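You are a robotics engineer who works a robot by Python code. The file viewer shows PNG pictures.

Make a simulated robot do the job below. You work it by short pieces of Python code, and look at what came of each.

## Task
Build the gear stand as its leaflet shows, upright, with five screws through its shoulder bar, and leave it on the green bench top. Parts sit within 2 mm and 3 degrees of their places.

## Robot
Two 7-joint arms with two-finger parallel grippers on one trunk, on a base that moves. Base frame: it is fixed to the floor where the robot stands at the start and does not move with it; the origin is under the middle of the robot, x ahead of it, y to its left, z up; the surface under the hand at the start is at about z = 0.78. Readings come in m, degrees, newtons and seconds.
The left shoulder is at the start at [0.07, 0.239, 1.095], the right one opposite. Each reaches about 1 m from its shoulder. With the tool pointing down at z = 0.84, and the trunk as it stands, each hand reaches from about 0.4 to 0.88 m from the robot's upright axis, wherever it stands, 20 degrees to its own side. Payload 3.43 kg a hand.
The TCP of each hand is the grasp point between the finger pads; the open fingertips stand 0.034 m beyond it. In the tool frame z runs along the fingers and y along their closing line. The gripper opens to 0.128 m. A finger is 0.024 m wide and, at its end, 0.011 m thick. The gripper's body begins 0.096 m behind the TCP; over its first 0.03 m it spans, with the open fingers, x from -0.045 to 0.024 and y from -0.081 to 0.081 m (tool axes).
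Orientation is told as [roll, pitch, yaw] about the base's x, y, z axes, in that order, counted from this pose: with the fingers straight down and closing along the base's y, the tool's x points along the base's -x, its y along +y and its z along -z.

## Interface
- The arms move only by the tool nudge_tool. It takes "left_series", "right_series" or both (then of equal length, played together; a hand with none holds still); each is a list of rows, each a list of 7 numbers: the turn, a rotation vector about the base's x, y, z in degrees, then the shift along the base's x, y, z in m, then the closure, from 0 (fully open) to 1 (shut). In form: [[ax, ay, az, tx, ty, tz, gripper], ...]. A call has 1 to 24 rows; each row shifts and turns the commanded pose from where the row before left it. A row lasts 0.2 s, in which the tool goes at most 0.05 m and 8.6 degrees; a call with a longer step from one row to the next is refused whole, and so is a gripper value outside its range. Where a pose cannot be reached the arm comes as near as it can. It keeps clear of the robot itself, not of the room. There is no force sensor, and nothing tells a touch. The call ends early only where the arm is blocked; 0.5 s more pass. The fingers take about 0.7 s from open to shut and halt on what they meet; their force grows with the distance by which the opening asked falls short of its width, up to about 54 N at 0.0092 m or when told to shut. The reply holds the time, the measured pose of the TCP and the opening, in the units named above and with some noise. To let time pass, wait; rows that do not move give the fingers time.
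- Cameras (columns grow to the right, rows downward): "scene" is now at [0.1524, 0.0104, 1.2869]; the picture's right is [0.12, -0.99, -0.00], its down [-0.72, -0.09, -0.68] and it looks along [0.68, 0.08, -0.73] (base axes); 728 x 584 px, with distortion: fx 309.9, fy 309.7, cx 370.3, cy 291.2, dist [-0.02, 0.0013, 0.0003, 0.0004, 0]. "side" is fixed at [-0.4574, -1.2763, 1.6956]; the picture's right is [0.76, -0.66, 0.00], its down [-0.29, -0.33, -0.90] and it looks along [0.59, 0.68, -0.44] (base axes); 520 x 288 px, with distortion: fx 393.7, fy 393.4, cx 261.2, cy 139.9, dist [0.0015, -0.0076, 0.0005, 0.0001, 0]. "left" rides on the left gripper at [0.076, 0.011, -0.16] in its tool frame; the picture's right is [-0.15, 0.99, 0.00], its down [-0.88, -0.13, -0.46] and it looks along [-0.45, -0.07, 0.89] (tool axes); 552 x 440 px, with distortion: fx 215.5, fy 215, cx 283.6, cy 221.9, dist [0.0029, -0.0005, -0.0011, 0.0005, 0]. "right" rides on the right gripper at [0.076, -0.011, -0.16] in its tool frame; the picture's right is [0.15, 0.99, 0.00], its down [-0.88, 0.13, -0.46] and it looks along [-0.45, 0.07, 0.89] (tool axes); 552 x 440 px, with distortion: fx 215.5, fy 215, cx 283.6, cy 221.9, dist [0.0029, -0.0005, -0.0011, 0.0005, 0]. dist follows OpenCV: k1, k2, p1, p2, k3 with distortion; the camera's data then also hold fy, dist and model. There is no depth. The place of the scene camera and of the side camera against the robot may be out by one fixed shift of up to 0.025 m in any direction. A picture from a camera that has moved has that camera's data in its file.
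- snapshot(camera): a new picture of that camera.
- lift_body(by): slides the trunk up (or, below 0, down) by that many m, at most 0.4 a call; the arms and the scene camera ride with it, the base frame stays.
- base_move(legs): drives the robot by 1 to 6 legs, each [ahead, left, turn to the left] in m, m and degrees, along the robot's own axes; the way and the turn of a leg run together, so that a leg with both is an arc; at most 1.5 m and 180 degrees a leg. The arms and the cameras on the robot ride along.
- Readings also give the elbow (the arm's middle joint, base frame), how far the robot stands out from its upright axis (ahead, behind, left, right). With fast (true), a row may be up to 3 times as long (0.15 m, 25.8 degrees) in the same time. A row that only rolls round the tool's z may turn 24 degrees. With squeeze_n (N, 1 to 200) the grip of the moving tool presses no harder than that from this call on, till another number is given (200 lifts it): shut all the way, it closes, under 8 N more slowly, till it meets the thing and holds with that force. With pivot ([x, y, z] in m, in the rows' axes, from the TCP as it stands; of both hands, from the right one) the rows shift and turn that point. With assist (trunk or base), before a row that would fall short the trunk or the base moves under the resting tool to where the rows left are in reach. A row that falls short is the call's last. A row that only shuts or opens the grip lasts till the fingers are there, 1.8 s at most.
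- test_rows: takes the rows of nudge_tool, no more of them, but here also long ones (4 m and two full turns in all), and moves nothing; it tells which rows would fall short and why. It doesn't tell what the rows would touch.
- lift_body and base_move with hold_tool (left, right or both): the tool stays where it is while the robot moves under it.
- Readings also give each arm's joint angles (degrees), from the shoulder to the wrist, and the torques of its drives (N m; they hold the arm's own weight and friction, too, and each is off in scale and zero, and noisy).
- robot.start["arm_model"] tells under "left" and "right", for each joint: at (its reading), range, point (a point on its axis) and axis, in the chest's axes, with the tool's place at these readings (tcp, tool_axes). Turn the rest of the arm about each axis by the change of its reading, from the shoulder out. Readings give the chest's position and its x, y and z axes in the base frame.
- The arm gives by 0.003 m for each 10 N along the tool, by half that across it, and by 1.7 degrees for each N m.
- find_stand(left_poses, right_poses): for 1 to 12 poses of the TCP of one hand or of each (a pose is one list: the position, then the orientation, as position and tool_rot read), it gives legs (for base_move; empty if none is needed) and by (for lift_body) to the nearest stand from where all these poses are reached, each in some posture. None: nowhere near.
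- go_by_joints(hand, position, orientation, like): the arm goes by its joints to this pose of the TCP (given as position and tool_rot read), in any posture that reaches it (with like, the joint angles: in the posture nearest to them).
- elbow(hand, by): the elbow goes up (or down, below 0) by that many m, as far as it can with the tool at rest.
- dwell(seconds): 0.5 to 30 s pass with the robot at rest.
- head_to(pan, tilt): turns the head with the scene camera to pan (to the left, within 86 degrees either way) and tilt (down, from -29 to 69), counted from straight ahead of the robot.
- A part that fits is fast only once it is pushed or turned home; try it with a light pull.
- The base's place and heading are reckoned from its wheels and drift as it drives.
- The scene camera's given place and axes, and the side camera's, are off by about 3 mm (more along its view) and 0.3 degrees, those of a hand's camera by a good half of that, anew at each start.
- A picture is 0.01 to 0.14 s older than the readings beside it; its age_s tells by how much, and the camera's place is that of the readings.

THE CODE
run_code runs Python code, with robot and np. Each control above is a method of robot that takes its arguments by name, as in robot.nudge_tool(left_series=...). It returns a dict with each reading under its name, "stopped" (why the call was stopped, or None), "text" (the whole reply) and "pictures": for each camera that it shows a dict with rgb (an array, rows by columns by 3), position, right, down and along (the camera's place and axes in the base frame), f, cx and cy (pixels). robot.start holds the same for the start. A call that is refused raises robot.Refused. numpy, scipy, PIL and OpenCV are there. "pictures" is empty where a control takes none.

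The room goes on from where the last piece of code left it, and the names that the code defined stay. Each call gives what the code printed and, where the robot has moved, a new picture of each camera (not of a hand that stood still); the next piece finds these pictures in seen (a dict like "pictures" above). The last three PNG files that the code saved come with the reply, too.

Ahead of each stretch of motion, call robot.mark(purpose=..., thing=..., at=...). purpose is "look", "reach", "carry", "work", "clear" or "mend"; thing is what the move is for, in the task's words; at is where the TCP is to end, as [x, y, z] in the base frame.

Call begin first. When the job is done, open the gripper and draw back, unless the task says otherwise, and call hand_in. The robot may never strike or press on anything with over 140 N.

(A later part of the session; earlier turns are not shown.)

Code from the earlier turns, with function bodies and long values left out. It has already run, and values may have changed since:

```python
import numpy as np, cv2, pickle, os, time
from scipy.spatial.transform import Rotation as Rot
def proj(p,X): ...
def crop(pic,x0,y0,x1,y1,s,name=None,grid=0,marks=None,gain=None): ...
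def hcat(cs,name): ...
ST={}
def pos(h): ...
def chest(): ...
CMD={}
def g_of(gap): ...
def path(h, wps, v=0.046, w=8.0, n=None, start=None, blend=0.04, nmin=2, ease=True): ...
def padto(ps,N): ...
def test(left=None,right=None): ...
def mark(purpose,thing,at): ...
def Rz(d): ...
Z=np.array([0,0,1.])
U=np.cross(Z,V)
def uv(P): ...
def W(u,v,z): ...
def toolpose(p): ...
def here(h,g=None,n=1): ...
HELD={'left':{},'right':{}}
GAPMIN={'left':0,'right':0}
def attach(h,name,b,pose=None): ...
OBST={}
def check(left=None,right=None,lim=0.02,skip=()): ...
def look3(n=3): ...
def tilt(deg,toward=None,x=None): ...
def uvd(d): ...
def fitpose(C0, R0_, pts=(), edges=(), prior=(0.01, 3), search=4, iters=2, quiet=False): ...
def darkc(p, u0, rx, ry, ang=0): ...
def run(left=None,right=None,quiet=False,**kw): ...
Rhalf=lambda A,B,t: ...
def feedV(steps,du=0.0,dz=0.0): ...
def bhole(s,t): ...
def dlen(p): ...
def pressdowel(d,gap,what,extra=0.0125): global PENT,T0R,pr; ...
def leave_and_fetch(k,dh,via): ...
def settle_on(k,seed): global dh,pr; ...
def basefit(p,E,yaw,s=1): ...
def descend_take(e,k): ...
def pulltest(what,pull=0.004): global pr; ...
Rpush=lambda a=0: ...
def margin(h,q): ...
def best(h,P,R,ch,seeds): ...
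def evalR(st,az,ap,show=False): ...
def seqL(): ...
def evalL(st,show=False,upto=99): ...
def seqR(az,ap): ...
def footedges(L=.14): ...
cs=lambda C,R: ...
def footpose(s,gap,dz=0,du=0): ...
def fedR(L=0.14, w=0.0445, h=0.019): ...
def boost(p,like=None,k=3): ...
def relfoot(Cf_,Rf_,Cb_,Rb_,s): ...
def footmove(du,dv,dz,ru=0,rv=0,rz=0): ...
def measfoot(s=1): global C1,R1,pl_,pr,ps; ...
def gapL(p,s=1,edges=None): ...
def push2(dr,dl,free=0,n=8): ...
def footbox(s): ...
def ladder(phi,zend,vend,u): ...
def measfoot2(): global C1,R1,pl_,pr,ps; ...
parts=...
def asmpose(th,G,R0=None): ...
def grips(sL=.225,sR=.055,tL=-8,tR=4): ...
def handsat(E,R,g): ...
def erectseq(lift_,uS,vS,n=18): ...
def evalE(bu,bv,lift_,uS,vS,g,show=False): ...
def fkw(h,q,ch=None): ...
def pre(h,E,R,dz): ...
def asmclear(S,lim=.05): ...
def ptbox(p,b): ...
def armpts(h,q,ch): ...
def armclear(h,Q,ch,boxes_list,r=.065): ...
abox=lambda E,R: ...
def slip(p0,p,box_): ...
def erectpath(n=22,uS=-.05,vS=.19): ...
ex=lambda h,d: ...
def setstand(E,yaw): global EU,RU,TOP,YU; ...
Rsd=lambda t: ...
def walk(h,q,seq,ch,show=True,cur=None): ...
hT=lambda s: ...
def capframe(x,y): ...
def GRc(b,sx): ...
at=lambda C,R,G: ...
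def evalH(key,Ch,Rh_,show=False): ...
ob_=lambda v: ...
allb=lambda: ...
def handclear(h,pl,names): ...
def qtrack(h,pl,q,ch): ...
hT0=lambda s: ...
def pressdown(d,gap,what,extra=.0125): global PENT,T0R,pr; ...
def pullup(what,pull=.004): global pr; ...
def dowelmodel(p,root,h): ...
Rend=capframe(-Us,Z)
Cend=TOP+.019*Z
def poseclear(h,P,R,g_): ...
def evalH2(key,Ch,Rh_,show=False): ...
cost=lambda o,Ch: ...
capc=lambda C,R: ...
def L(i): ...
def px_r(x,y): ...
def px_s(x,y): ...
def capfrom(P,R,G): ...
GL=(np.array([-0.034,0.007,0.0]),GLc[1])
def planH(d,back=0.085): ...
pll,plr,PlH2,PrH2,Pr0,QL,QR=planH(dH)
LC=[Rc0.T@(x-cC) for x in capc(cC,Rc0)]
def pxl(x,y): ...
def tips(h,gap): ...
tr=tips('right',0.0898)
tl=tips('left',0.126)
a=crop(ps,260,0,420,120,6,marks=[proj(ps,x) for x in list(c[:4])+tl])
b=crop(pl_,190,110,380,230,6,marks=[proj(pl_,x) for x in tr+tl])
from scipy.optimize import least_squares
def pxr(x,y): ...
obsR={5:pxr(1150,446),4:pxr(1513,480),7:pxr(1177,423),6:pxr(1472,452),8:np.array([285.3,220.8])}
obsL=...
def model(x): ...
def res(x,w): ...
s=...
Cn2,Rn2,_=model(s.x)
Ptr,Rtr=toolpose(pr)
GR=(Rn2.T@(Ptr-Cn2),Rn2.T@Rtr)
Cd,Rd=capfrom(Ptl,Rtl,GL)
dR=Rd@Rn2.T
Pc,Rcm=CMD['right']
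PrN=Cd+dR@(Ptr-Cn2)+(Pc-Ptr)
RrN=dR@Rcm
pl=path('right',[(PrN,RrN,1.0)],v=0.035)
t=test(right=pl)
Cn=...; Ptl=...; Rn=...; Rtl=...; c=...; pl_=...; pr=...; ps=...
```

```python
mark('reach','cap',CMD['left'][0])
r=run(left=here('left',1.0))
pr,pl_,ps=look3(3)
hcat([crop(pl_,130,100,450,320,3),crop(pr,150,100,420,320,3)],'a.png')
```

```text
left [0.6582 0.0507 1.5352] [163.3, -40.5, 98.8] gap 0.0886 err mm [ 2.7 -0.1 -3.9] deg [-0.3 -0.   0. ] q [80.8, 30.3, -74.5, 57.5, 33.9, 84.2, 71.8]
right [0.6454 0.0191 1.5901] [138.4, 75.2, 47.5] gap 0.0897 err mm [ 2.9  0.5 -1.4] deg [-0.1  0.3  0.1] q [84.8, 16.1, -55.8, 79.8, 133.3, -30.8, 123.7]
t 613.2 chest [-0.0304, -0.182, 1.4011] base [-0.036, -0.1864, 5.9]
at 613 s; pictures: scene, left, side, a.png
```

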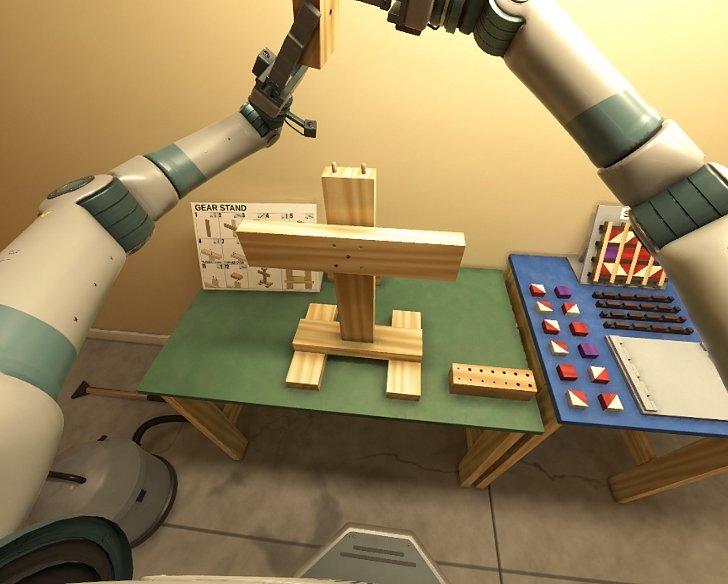

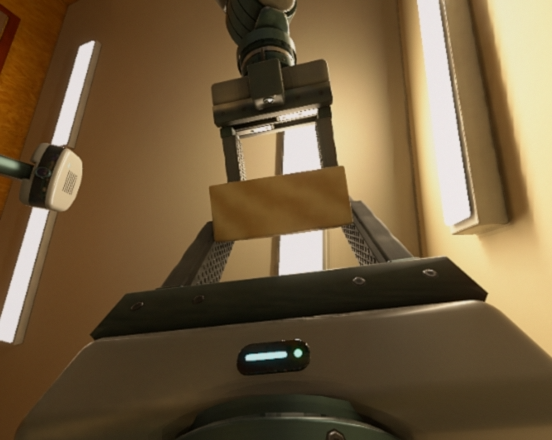

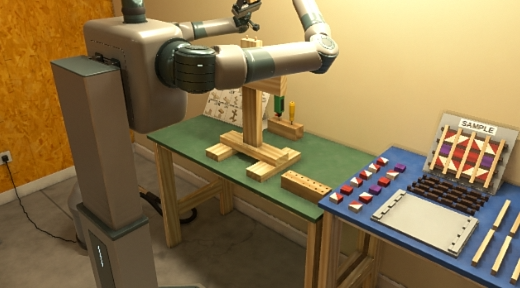

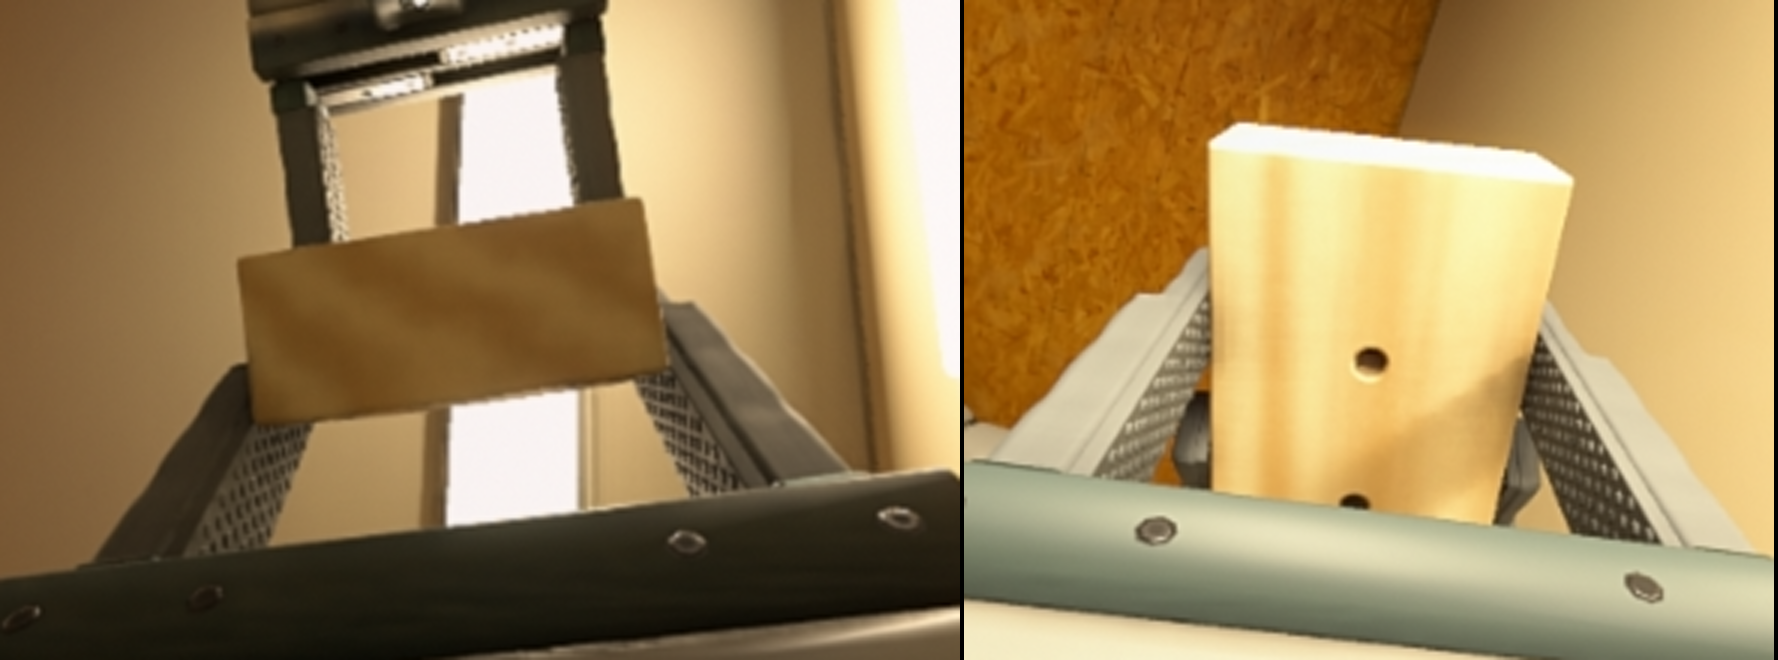

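```python
Ptl,Rtl=toolpose(pl_); Ptr,Rtr=toolpose(pr)
Cn,Rn=capfrom(Ptr,Rtr,GR)
def pxl(x,y): return np.array((130+x/3-1/3,100+y/3-1/3))
obsL={1:pxl(237,259),0:pxl(641,197),3:pxl(254,424),2:pxl(668,369)}
hs_=np.array([0.0786/0.08,0.0186/0.019,0.0434/0.0445])
LCs=[l*hs_ for l in LC[:8]]
o1=fitpose(Cn,Rn,pts=[(pl_,LCs[i],u_) for i,u_ in obsL.items()],prior=(0.01,0.7))
GLm=(o1[1].T@(Ptl-o1[0]),o1[1].T@Rtl); print(GLm, np.round(Rot.from_matrix(GL[1].T@GLm[1]).as_rotvec(degrees=True),2))
GLa=(Rn.T@(Ptl-Cn),Rn.T@Rtl); print(GLa[0])
HELD['right']={}; GAPMIN['right']=0
HELD['left']={}; attach('left','cap',(o1[0],o1[1],np.array([0.08,0.019,0.0445])),pose=(Ptl,Rtl)); GAPMIN['left']=0.089
Plh,Rlh=at(Cend+0.032*Z,Rend,GLm)
Rpr=Rz(30)@tilt(30)
print('press tool z',uvd(Rpr[:,2]),'x',uvd(Rpr[:,0]),'y',uvd(Rpr[:,1]))
print(uv(Plh),uvd(Rlh[:,2]),uvd(Rlh[:,0]))
Us=-Rend[:,0]
tipP=Cend+0.019*Z-0.02*Us
Ppr=tipP-0.034*Rpr[:,2]
print('cam',uv(Ppr+0.06*Z+Rpr@np.array([0.076,-0.011,-0.16])))
```

```text
fit shift(body) mm [ 2.3 -0.7  1.6] turn(body) deg [-0.22 -0.79  2.26] pts [[0.1, -1.6], [-0.2, -0.4], [0.1, 0.4], [-0.0, 0.7]] edges []
(array([-0.0348,  0.0063, -0.0006]), array([[-0.5298, -0.0153,  0.848 ],
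       [-0.8481, -0.0002, -0.5298],
       [ 0.0083, -0.9999, -0.0129]])) [-0.75  1.99 -0.46]
[-0.0327  0.0042  0.0005]
press tool z [ 0.25   0.433 -0.866] x [-0.433 -0.75  -0.5  ] y [ 0.866 -0.5   -0.   ]
[-0.0171  0.1889  1.3958] [-0.8481  0.0055 -0.5298] [ 0.5298 -0.0037 -0.8481]
cam [-0.1628  0.0523  1.5665]
at 613 s; pictures: none, as the robot has not moved
```

```python
GLu=((GLm[0]+GLa[0])/2,Rhalf(GLm[1],GLa[1],0.5))
HELD['left']={}; Cq,Rq=capfrom(Ptl,Rtl,GLu); attach('left','cap',(Cq,Rq,np.array([0.08,0.019,0.0445])),pose=(Ptl,Rtl))
errL=Ptl-CMD['left'][0]
Plh,Rlh=at(Cend+0.032*Z,Rend,GLu)
Plh=Plh-np.array([0.002,0,-0.003])
Pc,Rcm=CMD['right']
g1=g_of(0.115)
Pb=Pc-0.07*Rcm[:,2]
r1=[(Pc,Rcm,g1)]
Pready=Ppr+0.075*Z
wr=[(Pb,Rcm,g1),(W(-0.16,0.19,1.58),Rhalf(Rcm,Rpr,0.4),0.6),(Pready,Rpr,1.0)]
r2=path('right',wr,start=r1[0]); print(len(r2))
l2=path('left',[(CMD['left'][0]+0.5*(Plh-CMD['left'][0])+0.03*Z,Rhalf(CMD['left'][1],Rlh,0.6),1.0),(Plh,Rlh,1.0)]); print(len(l2))
N=max(len(r2),len(l2)+3)
r2=path('right',wr,start=r1[0],n=N)
l2=here('left',1.0,3)+path('left',[(CMD['left'][0]+0.5*(Plh-CMD['left'][0])+0.03*Z,Rhalf(CMD['left'][1],Rlh,0.6),1.0),(Plh,Rlh,1.0)],n=N-3)
plr=r1+r2; pll=here('left',1.0,1)+l2
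print(len(plr),len(pll))
check(left=pll,right=plr,lim=0.05)
check(left=pll,right=plr,lim=0.05,frm=4)
ch=chest(); qR=np.array(ST['right_joint angles']); qL=np.array(ST['left_joint angles'])
QR,e1=qtrack('right',plr,qR,ch); QL,e2=qtrack('left',pll,qL,ch)
print(np.round(QR[::2]).astype(int),e1); print(np.round(QL[::2]).astype(int),e2)
armclear('right',QR,ch,[allb()]*len(QR)); armclear('left',QL,ch,[allb()]*len(QL))
t=test(left=pll,right=plr)
```

```text
23
13
24 24
rows 24 near: l.cap/r.tip-1 -27@0, l.cap/r.tip+1 -26@16, l.cap/r.fin-1 2@0, l.cap/r.fin+1 2@0, l.tip+1/r.tip+1 9@0, l.tip-1/r.tip-1 14@0, l.tip+1/r.fin+1 18@0, l.cap/td2 19@23, l.cap/td1 19@23, l.tip-1/r.fin-1 22@0, l.tip+1/post 31@23, l.tip-1/post 32@23, l.cap/post 35@23, l.tip-1/td1 38@21, l.tip+1/td1 39@23, l.fin+1/td1 39@23, l.tip+1/td2 39@23, l.tip-1/td2 41@23, l.fin-1/td1 42@23, l.fin+1/r.tip+1 42@0, l.tip-1/r.tip+1 45@19, l.fin-1/r.tip-1 47@0
rows 24 near: l.cap/r.tip+1 -26@16, l.cap/r.tip-1 -22@18, l.cap/r.fin+1 7@16, l.cap/r.fin-1 12@18, l.cap/td2 19@23, l.cap/td1 19@23, l.tip+1/post 31@23, l.tip-1/post 32@23, l.cap/post 35@23, l.tip-1/td1 38@21, l.tip+1/td1 39@23, l.fin+1/td1 39@23, l.tip+1/td2 39@23, l.tip-1/td2 41@23, l.fin-1/td1 42@23, l.tip+1/r.tip+1 43@4, l.tip-1/r.tip-1 43@4, l.tip-1/r.tip+1 45@19
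[[ 85  16 -56  80 133 -31 124]
 [ 84  18 -55  81 134 -32 123]
 [ 82  23 -52  83 135 -40 119]
 [ 85  23 -50  77 135 -54 109]
 [ 90  23 -51  73 134 -67 100]
 [ 95  22 -52  69 131 -78  91]
 [ 99  21 -54  67 127 -86  82]
 [102  18 -57  67 121 -90  73]
 [104  16 -60  70 114 -92  65]
 [107  15 -64  74 107 -92  59]
 [109  14 -68  80 100 -92  54]
 [110  12 -72  87  92 -91  51]
 [111  12 -74  90  88 -90  50]] 6.476267441696245e-05
[[  81   30  -74   58   34   84   72]
 [  81   30  -75   57   34   84   72]
 [  81   30  -75   57   34   84   72]
 [  82   32  -77   59   31   82   73]
 [  85   36  -81   63   27   78   76]
 [  89   40  -84   67   22   74   79]
 [  93   42  -88   70   17   71   82]
 [  98   44  -93   73   11   67   87]
 [ 103   46  -97   76    5   65   92]
 [ 107   47 -102   81   -1   61   96]
 [ 111   48 -108   85   -8   58  101]
 [ 116   47 -113   89  -14   55  106]
 [ 118   47 -116   91  -17   54  109]] 0.00014451187508024665
right []
left [('shoulder', 68, 0)]
every row is in reach
at 613 s; pictures: scene, side
```

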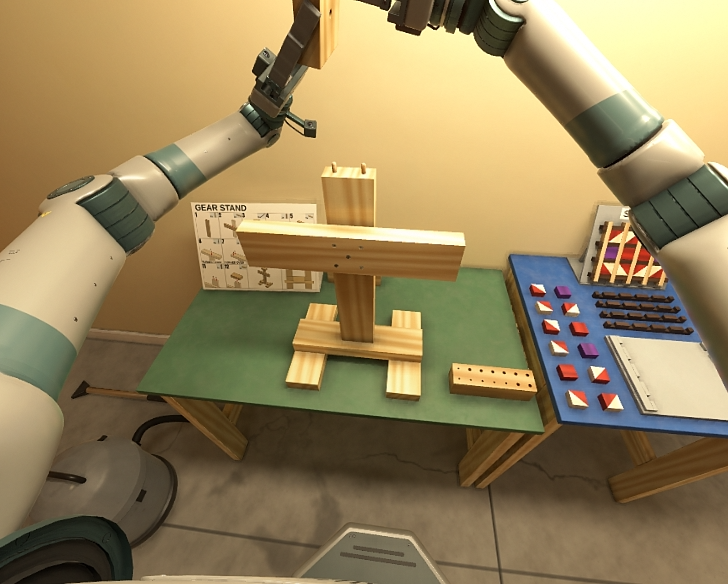

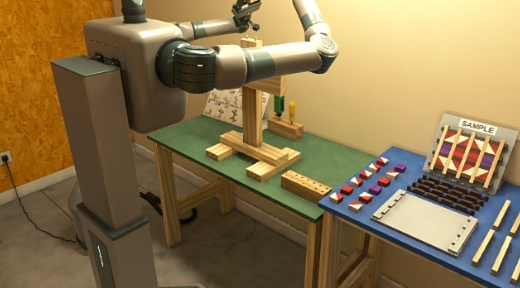

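```python
Pready=Ppr+0.075*Z
wr=[(Pc-0.085*Rcm[:,2],Rcm,g1),(W(-0.21,0.18,1.585),Rhalf(Rcm,Rpr,0.4),0.6),(W(-0.14,0.175,1.55),Rhalf(Rcm,Rpr,0.8),1.0),(Pready,Rpr,1.0)]
r2=path('right',wr,start=r1[0],w=8.3); print(len(r2))
l2=here('left',1.0,4)+path('left',[(CMD['left'][0]+0.5*(Plh-CMD['left'][0])+0.02*Z+0.02*U,Rhalf(CMD['left'][1],Rlh,0.55),1.0),(Plh,Rlh,1.0)],n=15)
plr=r1+r2; pll=padto(l2,len(plr))
print(len(plr),len(pll))
check(left=pll,right=plr,lim=0.05,frm=4)
QR,e1=qtrack('right',plr,qR,ch); QL,e2=qtrack('left',pll,qL,ch)
print(np.round(QR[::3]).astype(int),e1); print(np.round(QL[-1]).astype(int),e2)
armclear('right',QR,ch,[allb()]*len(QR)); armclear('left',QL,ch,[allb()]*len(QL))
for i in range(0,6): print(np.round(uvd(plr[i][0]-Pc)*1000),plr[i][2])
```

```text
23
24 24
rows 24 near: l.cap/td2 19@18, l.cap/td1 19@18, l.tip+1/post 31@18, l.tip-1/post 32@18, l.cap/r.tip+1 34@23, l.cap/r.tip-1 34@23, l.cap/post 35@18, l.tip-1/td1 37@16, l.tip+1/td1 39@18, l.fin+1/td1 39@18, l.tip+1/td2 39@18, l.tip-1/td2 42@18, l.fin-1/td1 42@18
[[ 85  16 -56  80 133 -31 124]
 [ 82  22 -53  83 135 -34 123]
 [ 84  26 -49  80 136 -53 111]
 [ 91  26 -49  73 134 -74  97]
 [ 98  25 -52  69 129 -89  83]
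 [104  21 -56  68 119 -95  69]
 [108  17 -61  72 109 -97  58]
 [110  14 -67  83  96 -94  52]
 [110  11 -72  90  87 -92  50]] 0.00010978050334160416
[ 117   47 -115   91  -18   54  110] 0.00015450348056204657
right []
left [('shoulder', 68, 0)]
[0. 0. 0.] 0.1015625
[-16.  -2.  -3.] 0.1015625
[-50.  -6. -10.] 0.1015625
[-82. -12. -15.] 0.11747158636269964
[-99. -19. -15.] 0.18274669096386253
[-112.  -26.  -13.] 0.2480217955650254
at 613 s; pictures: none, as the robot has not moved
```

```python
t=test(left=pll,right=plr)
assert t['text'].startswith('every')
mark('carry','cap',Plh)
r=run(left=pll,right=plr)
pr,pl_,ps=look3(3)
Cn,Rn=capfrom(*toolpose(pl_),GLu); c=capc(Cn,Rn)
print(uv(Cn))
hcat([crop(ps,290,90,410,230,6,marks=[proj(ps,x) for x in c]),crop(pl_,180,100,380,270,5,marks=[proj(pl_,x) for x in c])],'a.png')
```

```text
every row is in reach
left [0.5864 0.0194 1.3952] [-0.6, -59.1, -83.0] gap 0.0886 err mm [ 2.4 -1.8 -2.6] deg [ 0.   0.2 -0.2] q [117.5, 46.9, -114.5, 91.6, -17.9, 53.7, 109.9]
right [ 0.5803 -0.0437  1.4795] [0.3, -30.1, 36.7] gap 0.0002 err mm [ 2.2 -1.3 -1.4] deg [0.3 0.1 0.2] q [110.5, 11.4, -72.5, 90.0, 87.2, -91.4, 50.0]
t 619.5 chest [-0.0325, -0.1814, 1.3998] base [-0.036, -0.1864, 5.9]
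[-0.0542  0.1879  1.3902]
at 620 s; pictures: scene, right, left, side, a.png
```

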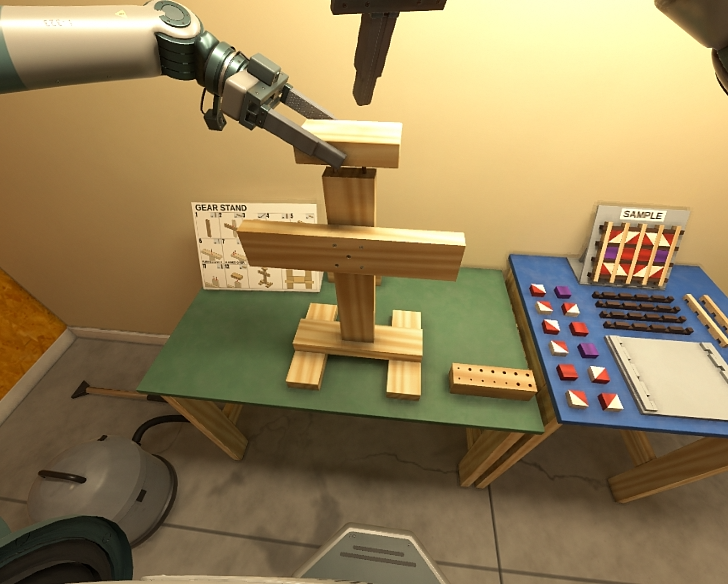

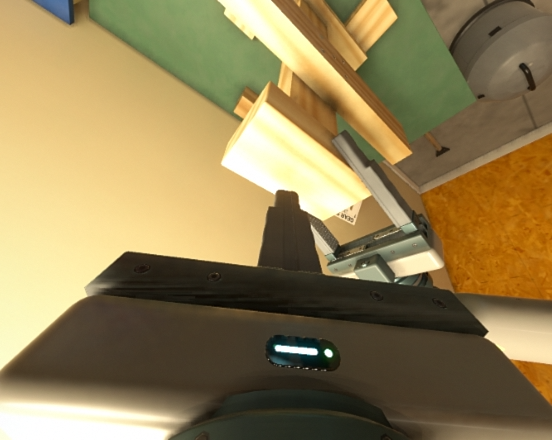

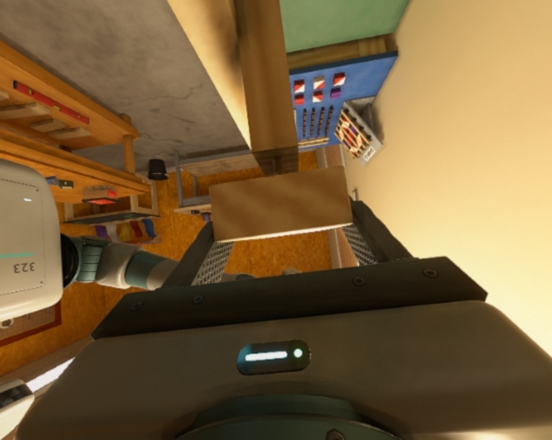

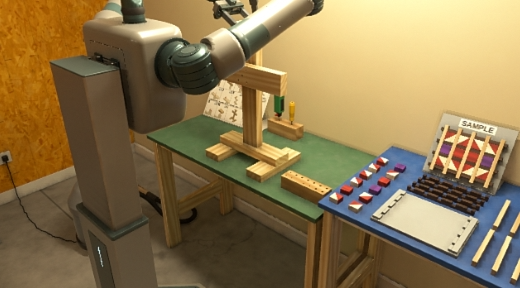

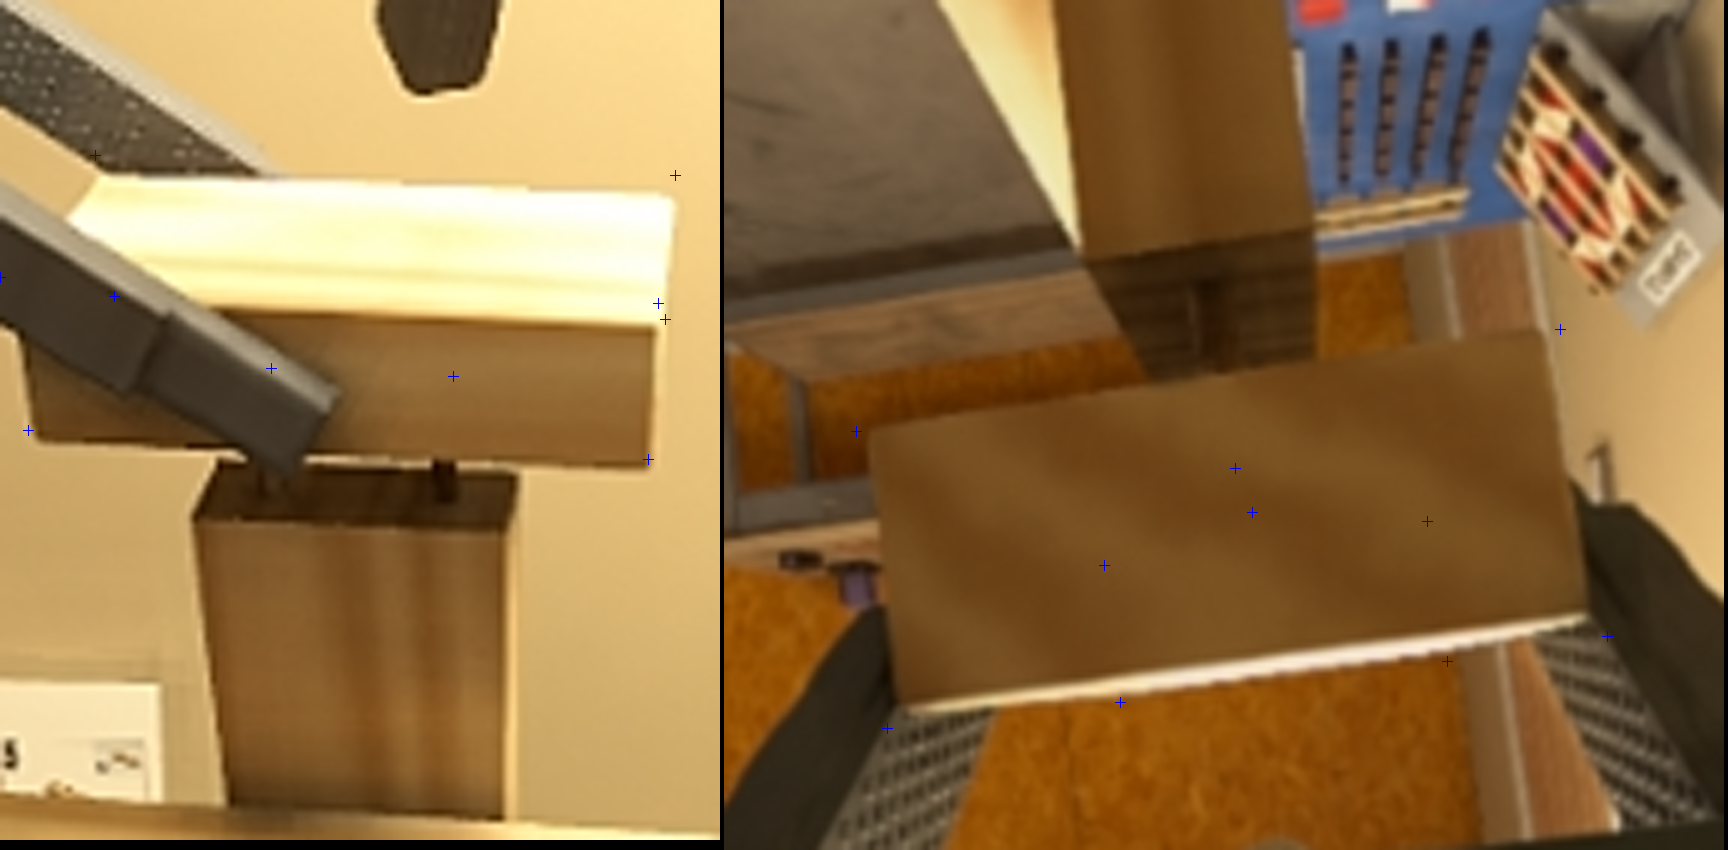

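```python
pr,pl_,ps=look3(6)
Rp=Rend.copy(); Cp=TOP.copy() if TOP[2]>1 and abs(TOP[0])>0.3 else W(*TOP)
print(Cp,uv(Cp),OBST['post'][2], OBST['shoulder'][2])
def postpts(C,R,dz=-0.1):
    return [C+R@np.array([sx*0.0445,y,sz*0.019]) for y in (0,dz) for sx in (-1,1) for sz in (-1,1)]+[C+R@np.array([sx*0.025,y,0]) for sx in (-1,1) for y in (0,0.0157)]
pp=postpts(Cp,Rp)
Cn,Rn=capfrom(*toolpose(pl_),GLu); c=capc(Cn,Rn)
hcat([crop(pr,200,30,400,240,5,marks=[proj(pr,x) for x in list(c)+pp])],'a.png')
hcat([crop(pl_,225,110,325,200,11,marks=[proj(pl_,x) for x in pp],gain=2.2)],'b.png')
hcat([crop(ps,285,110,410,230,9,marks=[proj(ps,x) for x in pp])],'c.png')
```

```text
[ 0.5896 -0.0123  1.3385] [-0.0519  0.188   1.3385] [0.0445 0.242  0.019 ] [0.21   0.0445 0.019 ]
at 620 s; pictures: a.png, b.png, c.png
```

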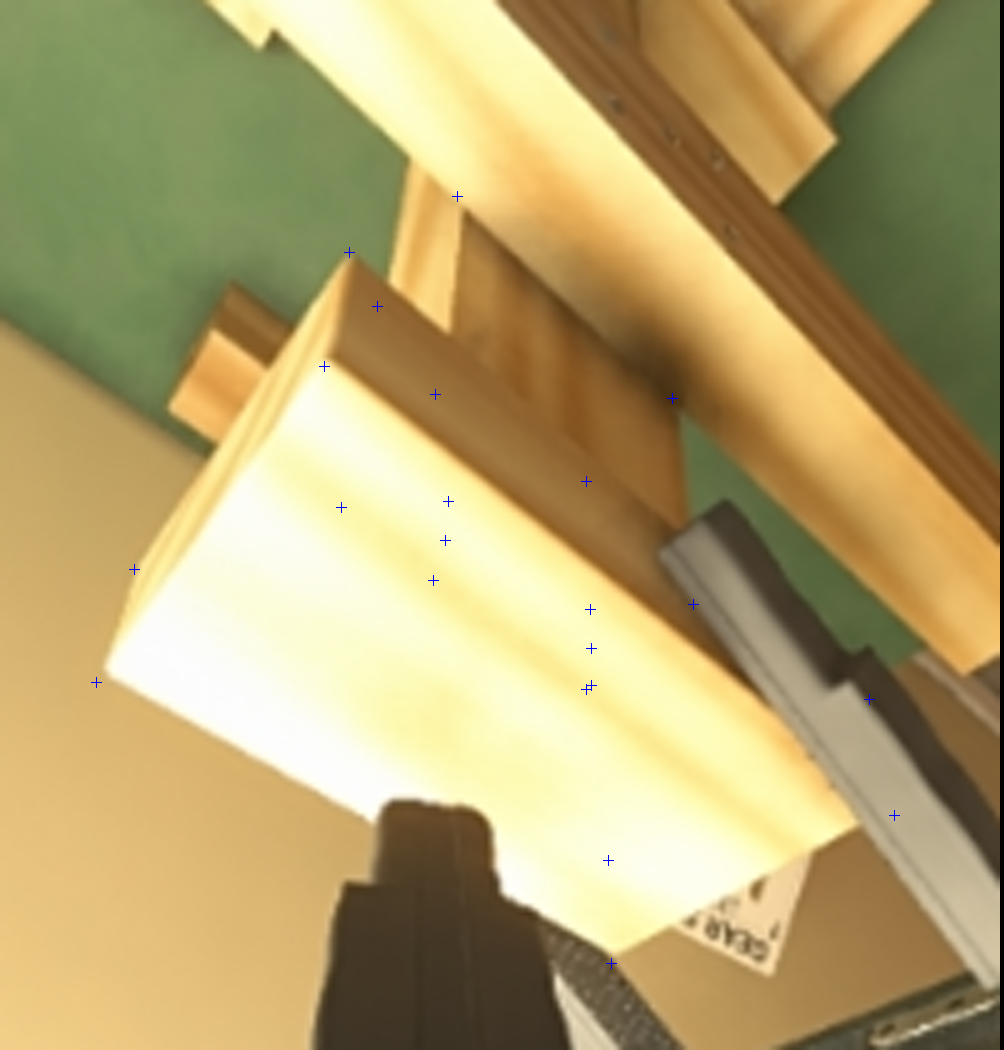

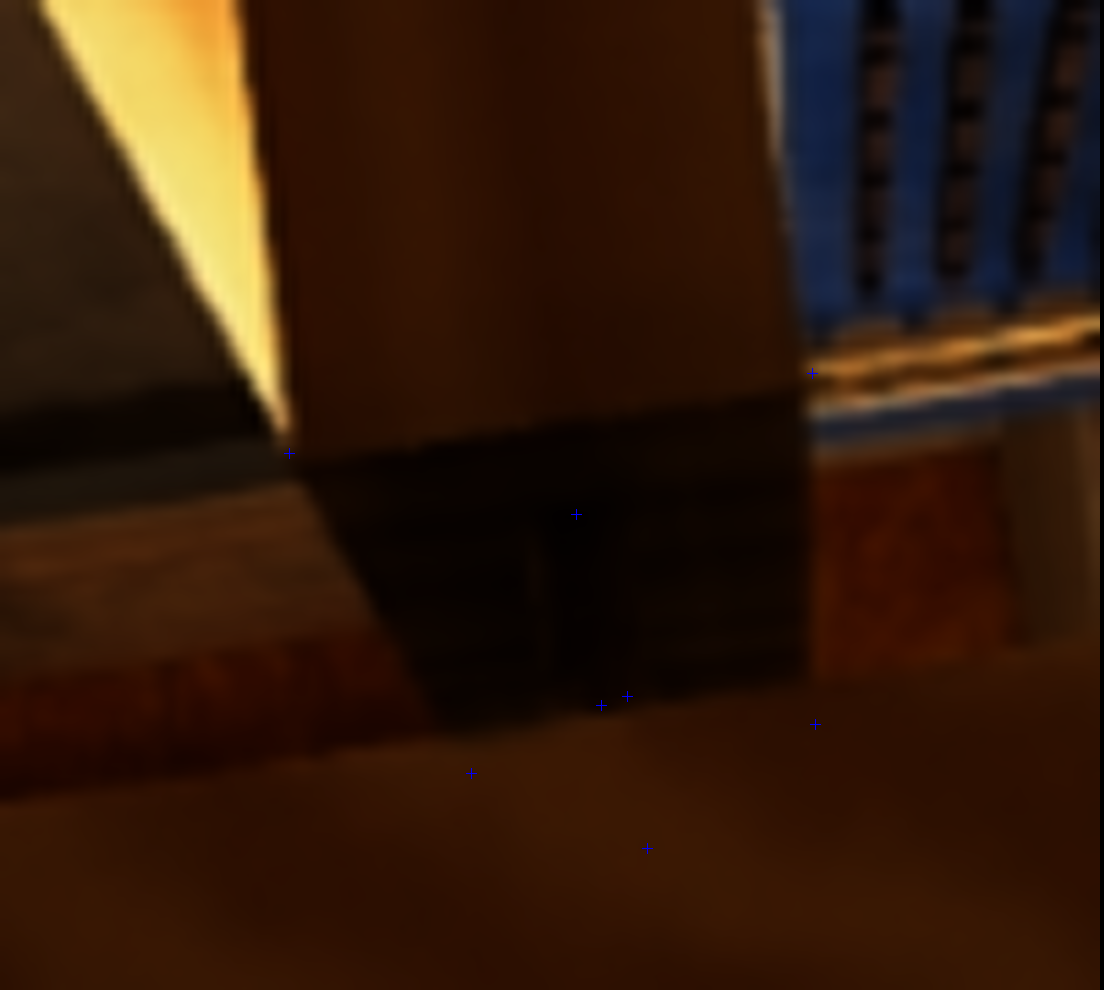

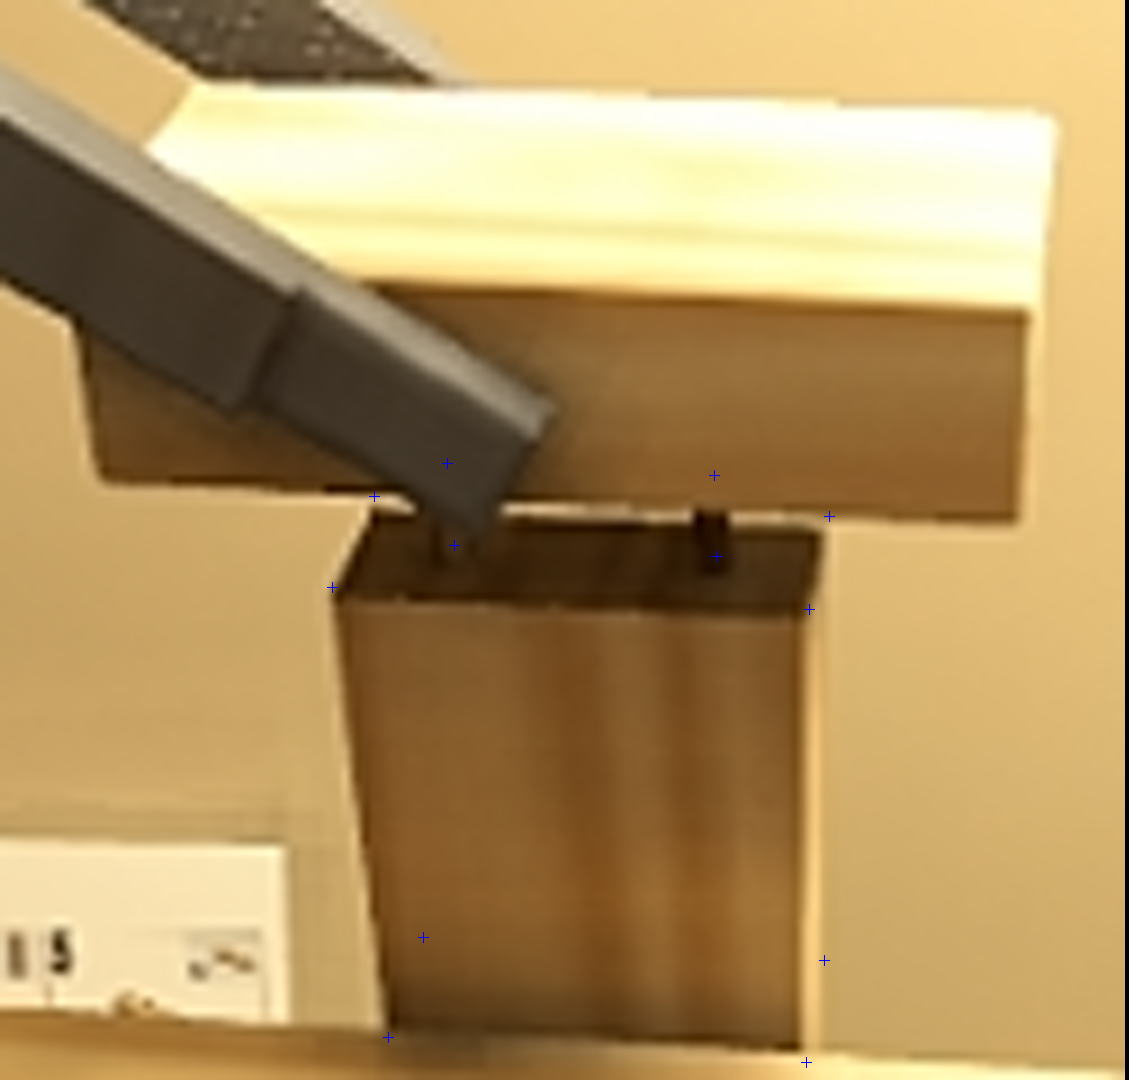

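```python
from scipy.ndimage import map_coordinates, gaussian_filter
print(parts.get('shoulder') if isinstance(parts,dict) else '', Rp.T@(OBST['shoulder'][0]-Cp))
def epts(p,A,B,n=8,search=3.0):
    im=p['rgb'].astype(float); out=[]
    for t in np.linspace(0,1,n):
        X=A+(B-A)*t; u0=proj(p,X); d=proj(p,X+(B-A)*0.01)-u0; d/=np.linalg.norm(d); nn=np.array([-d[1],d[0]])
        ss=np.arange(-search-1,search+1.01,0.1)
        prof=np.zeros((len(ss),3))
        for k in (-1,0,1):
            q=u0[None]+ss[:,None]*nn+k*0.7*d
            for ch_ in range(3): prof[:,ch_]+=map_coordinates(im[:,:,ch_],[q[:,1],q[:,0]],order=3 if False else 1,mode='nearest')/3
        g=np.linalg.norm(prof[10:]-prof[:-10],axis=1); sm=(ss[10:]+ss[:-10])/2
        g=gaussian_filter(g,3)
        i=int(np.argmax(g))
        if i<2 or i>len(g)-3 or g[i]<4: continue
        lo,hi=max(0,i-12),min(len(g),i+13); w=np.clip(g[lo:hi]-0.5*g[i],0,None); s0=(w*sm[lo:hi]).sum()/w.sum()
        sg=np.sign(prof[min(len(ss)-1,i+15)].sum()-prof[max(0,i-5)].sum())
        out.append((t,u0+s0*nn,nn,sg,g[i]))
    return out
def E3(*a): return np.array(a,float)
# edges in unit box coordinates
def edgelist(which=('s','l','r'),gap=True):
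    E=[]
    if 's' in which:
        E+=[('s','cap',E3(-0.3,1,-1),E3(0.9,1,-1),8),('s','cap',E3(-0.2,1,1),E3(0.9,1,1),8),('s','cap',E3(-0.92,-1,1),E3(-0.5,-1,1),5),('s','cap',E3(0.65,-1,1),E3(0.93,-1,1),4),
            ('s','cap',E3(1,-0.7,1),E3(1,0.7,1),6),('s','cap',E3(-1,-0.8,1),E3(-1,0.1,1),5),('s','cap',E3(1,1,-0.7),E3(1,1,0.7),6),('s','cap',E3(-1,1,-0.8),E3(-1,1,-0.4),3),
            ('s','post',E3(-1,-0.015,1),E3(-1,-0.085,1),10),('s','post',E3(1,-0.015,1),E3(1,-0.085,1),10),
            ('s','sh',E3(-0.9,1,1),E3(0.9,1,1),12),('s','sh',E3(0.3,-1,1),E3(0.9,-1,1),6),('s','sh',E3(1,-0.7,1),E3(1,0.7,1),5),('s','sh',E3(0.3,1,-1),E3(0.9,1,-1),6)]
        if gap: E+=[('s','post',E3(-0.8,0,1),E3(0.8,0,1),8),('s','post',E3(-1,0,-0.5),E3(-1,0,0.6),3),('s','post',E3(1,0,-0.5),E3(1,0,0.6),3)]
    if 'l' in which:
        E+=[('l','cap',E3(-1,-1,0.6),E3(-1,-1,0.92),5),('l','cap',E3(-1,-1,-0.45),E3(-1,-1,-0.9),6),('l','cap',E3(-1,1,-0.6),E3(-1,1,0.6),8),
            ('l','cap',E3(-1,-0.85,1),E3(-1,0.1,1),7),('l','cap',E3(-1,-0.85,-1),E3(-1,-0.1,-1),7),
            ('l','post',E3(-1,-0.006,1),E3(-1,-0.09,1),12),('l','post',E3(-1,-0.003,-1),E3(-1,-0.018,-1),4),('l','post',E3(-1,-0.05,-1),E3(-1,-0.16,-1),8),
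            ('l','post',E3(1,-0.012,1),E3(1,-0.09,1),0)]
        if gap: E+=[('l','post',E3(-1,0,-0.8),E3(-1,0,0.8),7),('l','post',E3(-0.85,0,1),E3(0.2,0,1),6),('l','post',E3(-0.75,0,-1),E3(0.2,0,-1),6)]
    if 'r' in which:
        E+=[('r','cap',E3(0.9,1,1),E3(-0.2,1,1),9),('r','cap',E3(1,1,-0.9),E3(1,1,0.2),0),('r','cap',E3(0.93,1,-1),E3(0.25,1,-1),7),('r','cap',E3(-1,1,0.8),E3(-1,1,0.55),3),('r','cap',E3(-1,1,-0.5),E3(-1,1,-0.9),3),
            ('r','cap',E3(1,-0.7,1),E3(1,0.7,1),5),('r','cap',E3(1,-0.7,-1),E3(1,0.7,-1),5),('r','cap',E3(1,-1,0.9),E3(1,-1,0.6),3),('r','cap',E3(1,-1,-0.4),E3(1,-1,-0.9),4),('r','cap',E3(0.95,-1,1),E3(0.62,-1,1),5),
            ('r','post',E3(1,-0.035,1),E3(1,-0.085,1),6),('r','post',E3(1,-0.035,-1),E3(1,-0.10,-1),6),('r','post',E3(-1,-0.052,1),E3(-1,-0.085,1),5),
            ('r','sh',E3(0.3,1,1),E3(-0.9,1,1),12),('r','sh',E3(0.5,1,-1),E3(0.32,1,-1),4),('r','sh',E3(-0.35,1,-1),E3(-0.85,1,-1),6),('r','sh',E3(-0.4,-1,1),E3(-0.85,-1,1),6)]
    return [e for e in E if e[4]>0]
shc=Rp.T@(OBST['shoulder'][0]-Cp)
def camoff(p,x):
    q=dict(p); Rr=Rot.from_rotvec(x[3:6]).as_matrix()
    q['position']=np.array(p['position'])+x[:3]
    for k in ('right','down','along'): q[k]=Rr@np.array(p[k])
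    return q
def BA(pics,C0,R0,E,x0=None,iters=3,search=4,show=True,dimp=0.001):
    # x: cap 6 | post 4 | cams 18 | dims 5 | bias 3 | sh 3
    x=np.zeros(39) if x0 is None else x0.copy()
    pri=np.r_[[0.01]*3,[0.05]*3,[0.01]*3,0.02,([0.003]*3+[0.005]*3)*3,[dimp]*5,[0.3]*3,0.002,0.003,0.003]
    ci={'s':0,'l':1,'r':2}
    def geo(x):
        C=C0+R0@x[:3]; R=R0@Rot.from_rotvec(x[3:6]).as_matrix()
        Cq=Cp+Rp@x[6:9]; Rq=Rp@Rot.from_rotvec([0,x[9],0]).as_matrix()
        hc=np.array([0.08,0.019,0.0445])+x[28:31]; hp=np.array([0.0445+x[31],1,0.019+x[32]])
        def f(b,a):
            if b=='cap': return C+R@(a*hc)
            if b=='post': return Cq+Rq@(a*hp)
            return Cq+Rq@(np.array([x[36],shc[1]+x[37],2*hp[2]])+Rot.from_rotvec([0,0,x[38]]).apply(a*np.array([0.21,0.0445,hp[2]])))
        return f,{k:camoff(p,x[10+6*ci[k]:16+6*ci[k]]) for k,p in pics.items()},(C,R,Cq,Rq)
    for it in range(iters):
        f,cams,_=geo(x); obs=[]
        for j,(k,b,A,B,n) in enumerate(E):
            for t,u_,nn,sg,g in epts(cams[k],f(b,A),f(b,B),n,search if it==0 else 1.8): obs.append((k,b,A+(B-A)*t,u_,nn,sg,j))
        def res(x):
            f,cams,_=geo(x)
            r=[(proj(cams[k],f(b,a))-u_)@nn-sg*x[33+ci[k]] for k,b,a,u_,nn,sg,j in obs]
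            return np.r_[np.array(r)/0.35,x/pri]
        s=least_squares(res,x,x_scale=pri,loss='soft_l1',f_scale=1.5,max_nfev=15); x=s.x
    f,cams,(C,R,Cq,Rq)=geo(x)
    def relv(x):
        _,_,(C,R,Cq,Rq)=geo(x)
        return np.r_[Rq.T@(C-R[:,1]*(0.019+x[29])-Cq)*1000,Rot.from_matrix(Rq.T@R).as_rotvec(degrees=True)]
    v=relv(x); Jr=np.array([(relv(x+np.eye(39)[i]*1e-5)-v)/1e-5 for i in range(39)]).T
    cov=np.linalg.inv(s.jac.T@s.jac); sd=np.sqrt(np.diag(Jr@cov@Jr.T))
    if show:
        print('cap underside vs post top [right,up,front] mm',np.round(v[:3],2),'turn deg',np.round(v[3:],2),'sd',np.round(sd,2))
        print('dims',np.round(x[28:33]*2000,1),'bias',np.round(x[33:36],2),'cams',np.round(x[10:28].reshape(3,6)[:,:3]*1000,1).tolist(),'post',np.round(x[6:9]*1000,1),np.degrees(x[9]).round(2))
        rr=s.fun[:len(obs)]*0.35; J=np.array([o[6] for o in obs])
        print([(E[j][0]+E[j][1][0],int((J==j).sum()),round(float(np.median(rr[J==j])),2) if (J==j).any() else None) for j in range(len(E))])
    return dict(x=x,v=v,sd=sd,f=f,cams=cams,obs=obs,C=C,R=R,Cq=Cq,Rq=Rq)
import time; t0=time.time()
ba=BA({'s':ps,'l':pl_,'r':pr},Cn,Rn,edgelist(),search=4.5); print(time.time()-t0)
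def showba(ba):
    for k,p,bx,s_,nm in (('s',ps,(285,110,410,230),7,'a.png'),('l',pl_,(195,60,365,250),5,'b.png'),('r',pr,(200,20,420,240),4,'c.png')):
        hcat([crop(p,*bx,s_,marks=[o[3] for o in ba['obs'] if o[0]==k])],nm)
showba(ba)
```

```text
([0, 0.341, 0.038], [0.42, 0.089, 0.038]) [-0.    -0.143  0.038]
cap underside vs post top [right,up,front] mm [ 3.44 30.45 -0.56] turn deg [-0.25  0.36 -0.22] sd [0.22 0.27 0.21 0.13 0.12 0.16]
dims [-1.1 -0.3 -2.5  0.9 -0.7] bias [0.28 0.2  0.34] cams [[-0.6, -0.7, 1.6], [-0.4, 0.4, -1.2], [1.4, 0.0, -0.2]] post [-1.8  0.2  2. ] -0.2
[('sc', 8, 0.07), ('sc', 8, -0.28), ('sc', 5, 0.19), ('sc', 4, 0.31), ('sc', 6, -0.1), ('sc', 5, 0.36), ('sc', 6, 0.01), ('sc', 3, 0.34), ('sp', 10, 0.1), ('sp', 10, -0.01), ('ss', 12, 0.11), ('ss', 6, -0.11), ('ss', 5, 0.0), ('ss', 6, -0.13), ('sp', 8, 0.01), ('sp', 3, -0.15), ('sp', 3, 0.12), ('lc', 5, 0.0), ('lc', 5, 0.26), ('lc', 7, 0.24), ('lc', 7, 0.26), ('lc', 7, -0.12), ('lp', 10, -0.04), ('lp', 4, 0.05), ('lp', 6, 0.06), ('lp', 7, -0.03), ('lp', 6, -0.07), ('lp', 6, 0.09), ('rc', 9, 0.06), ('rc', 7, -0.17), ('rc', 3, -0.03), ('rc', 3, -0.39), ('rc', 5, -0.11), ('rc', 5, -0.08), ('rc', 3, 0.14), ('rc', 4, 0.08), ('rc', 5, -0.05), ('rp', 6, -0.02), ('rp', 2, 0.1), ('rp', 5, -0.11), ('rs', 12, 0.08), ('rs', 4, -0.01), ('rs', 6, 0.02), ('rs', 6, -0.18)]
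32.625975131988525
at 620 s; pictures: a.png, b.png, c.png
```

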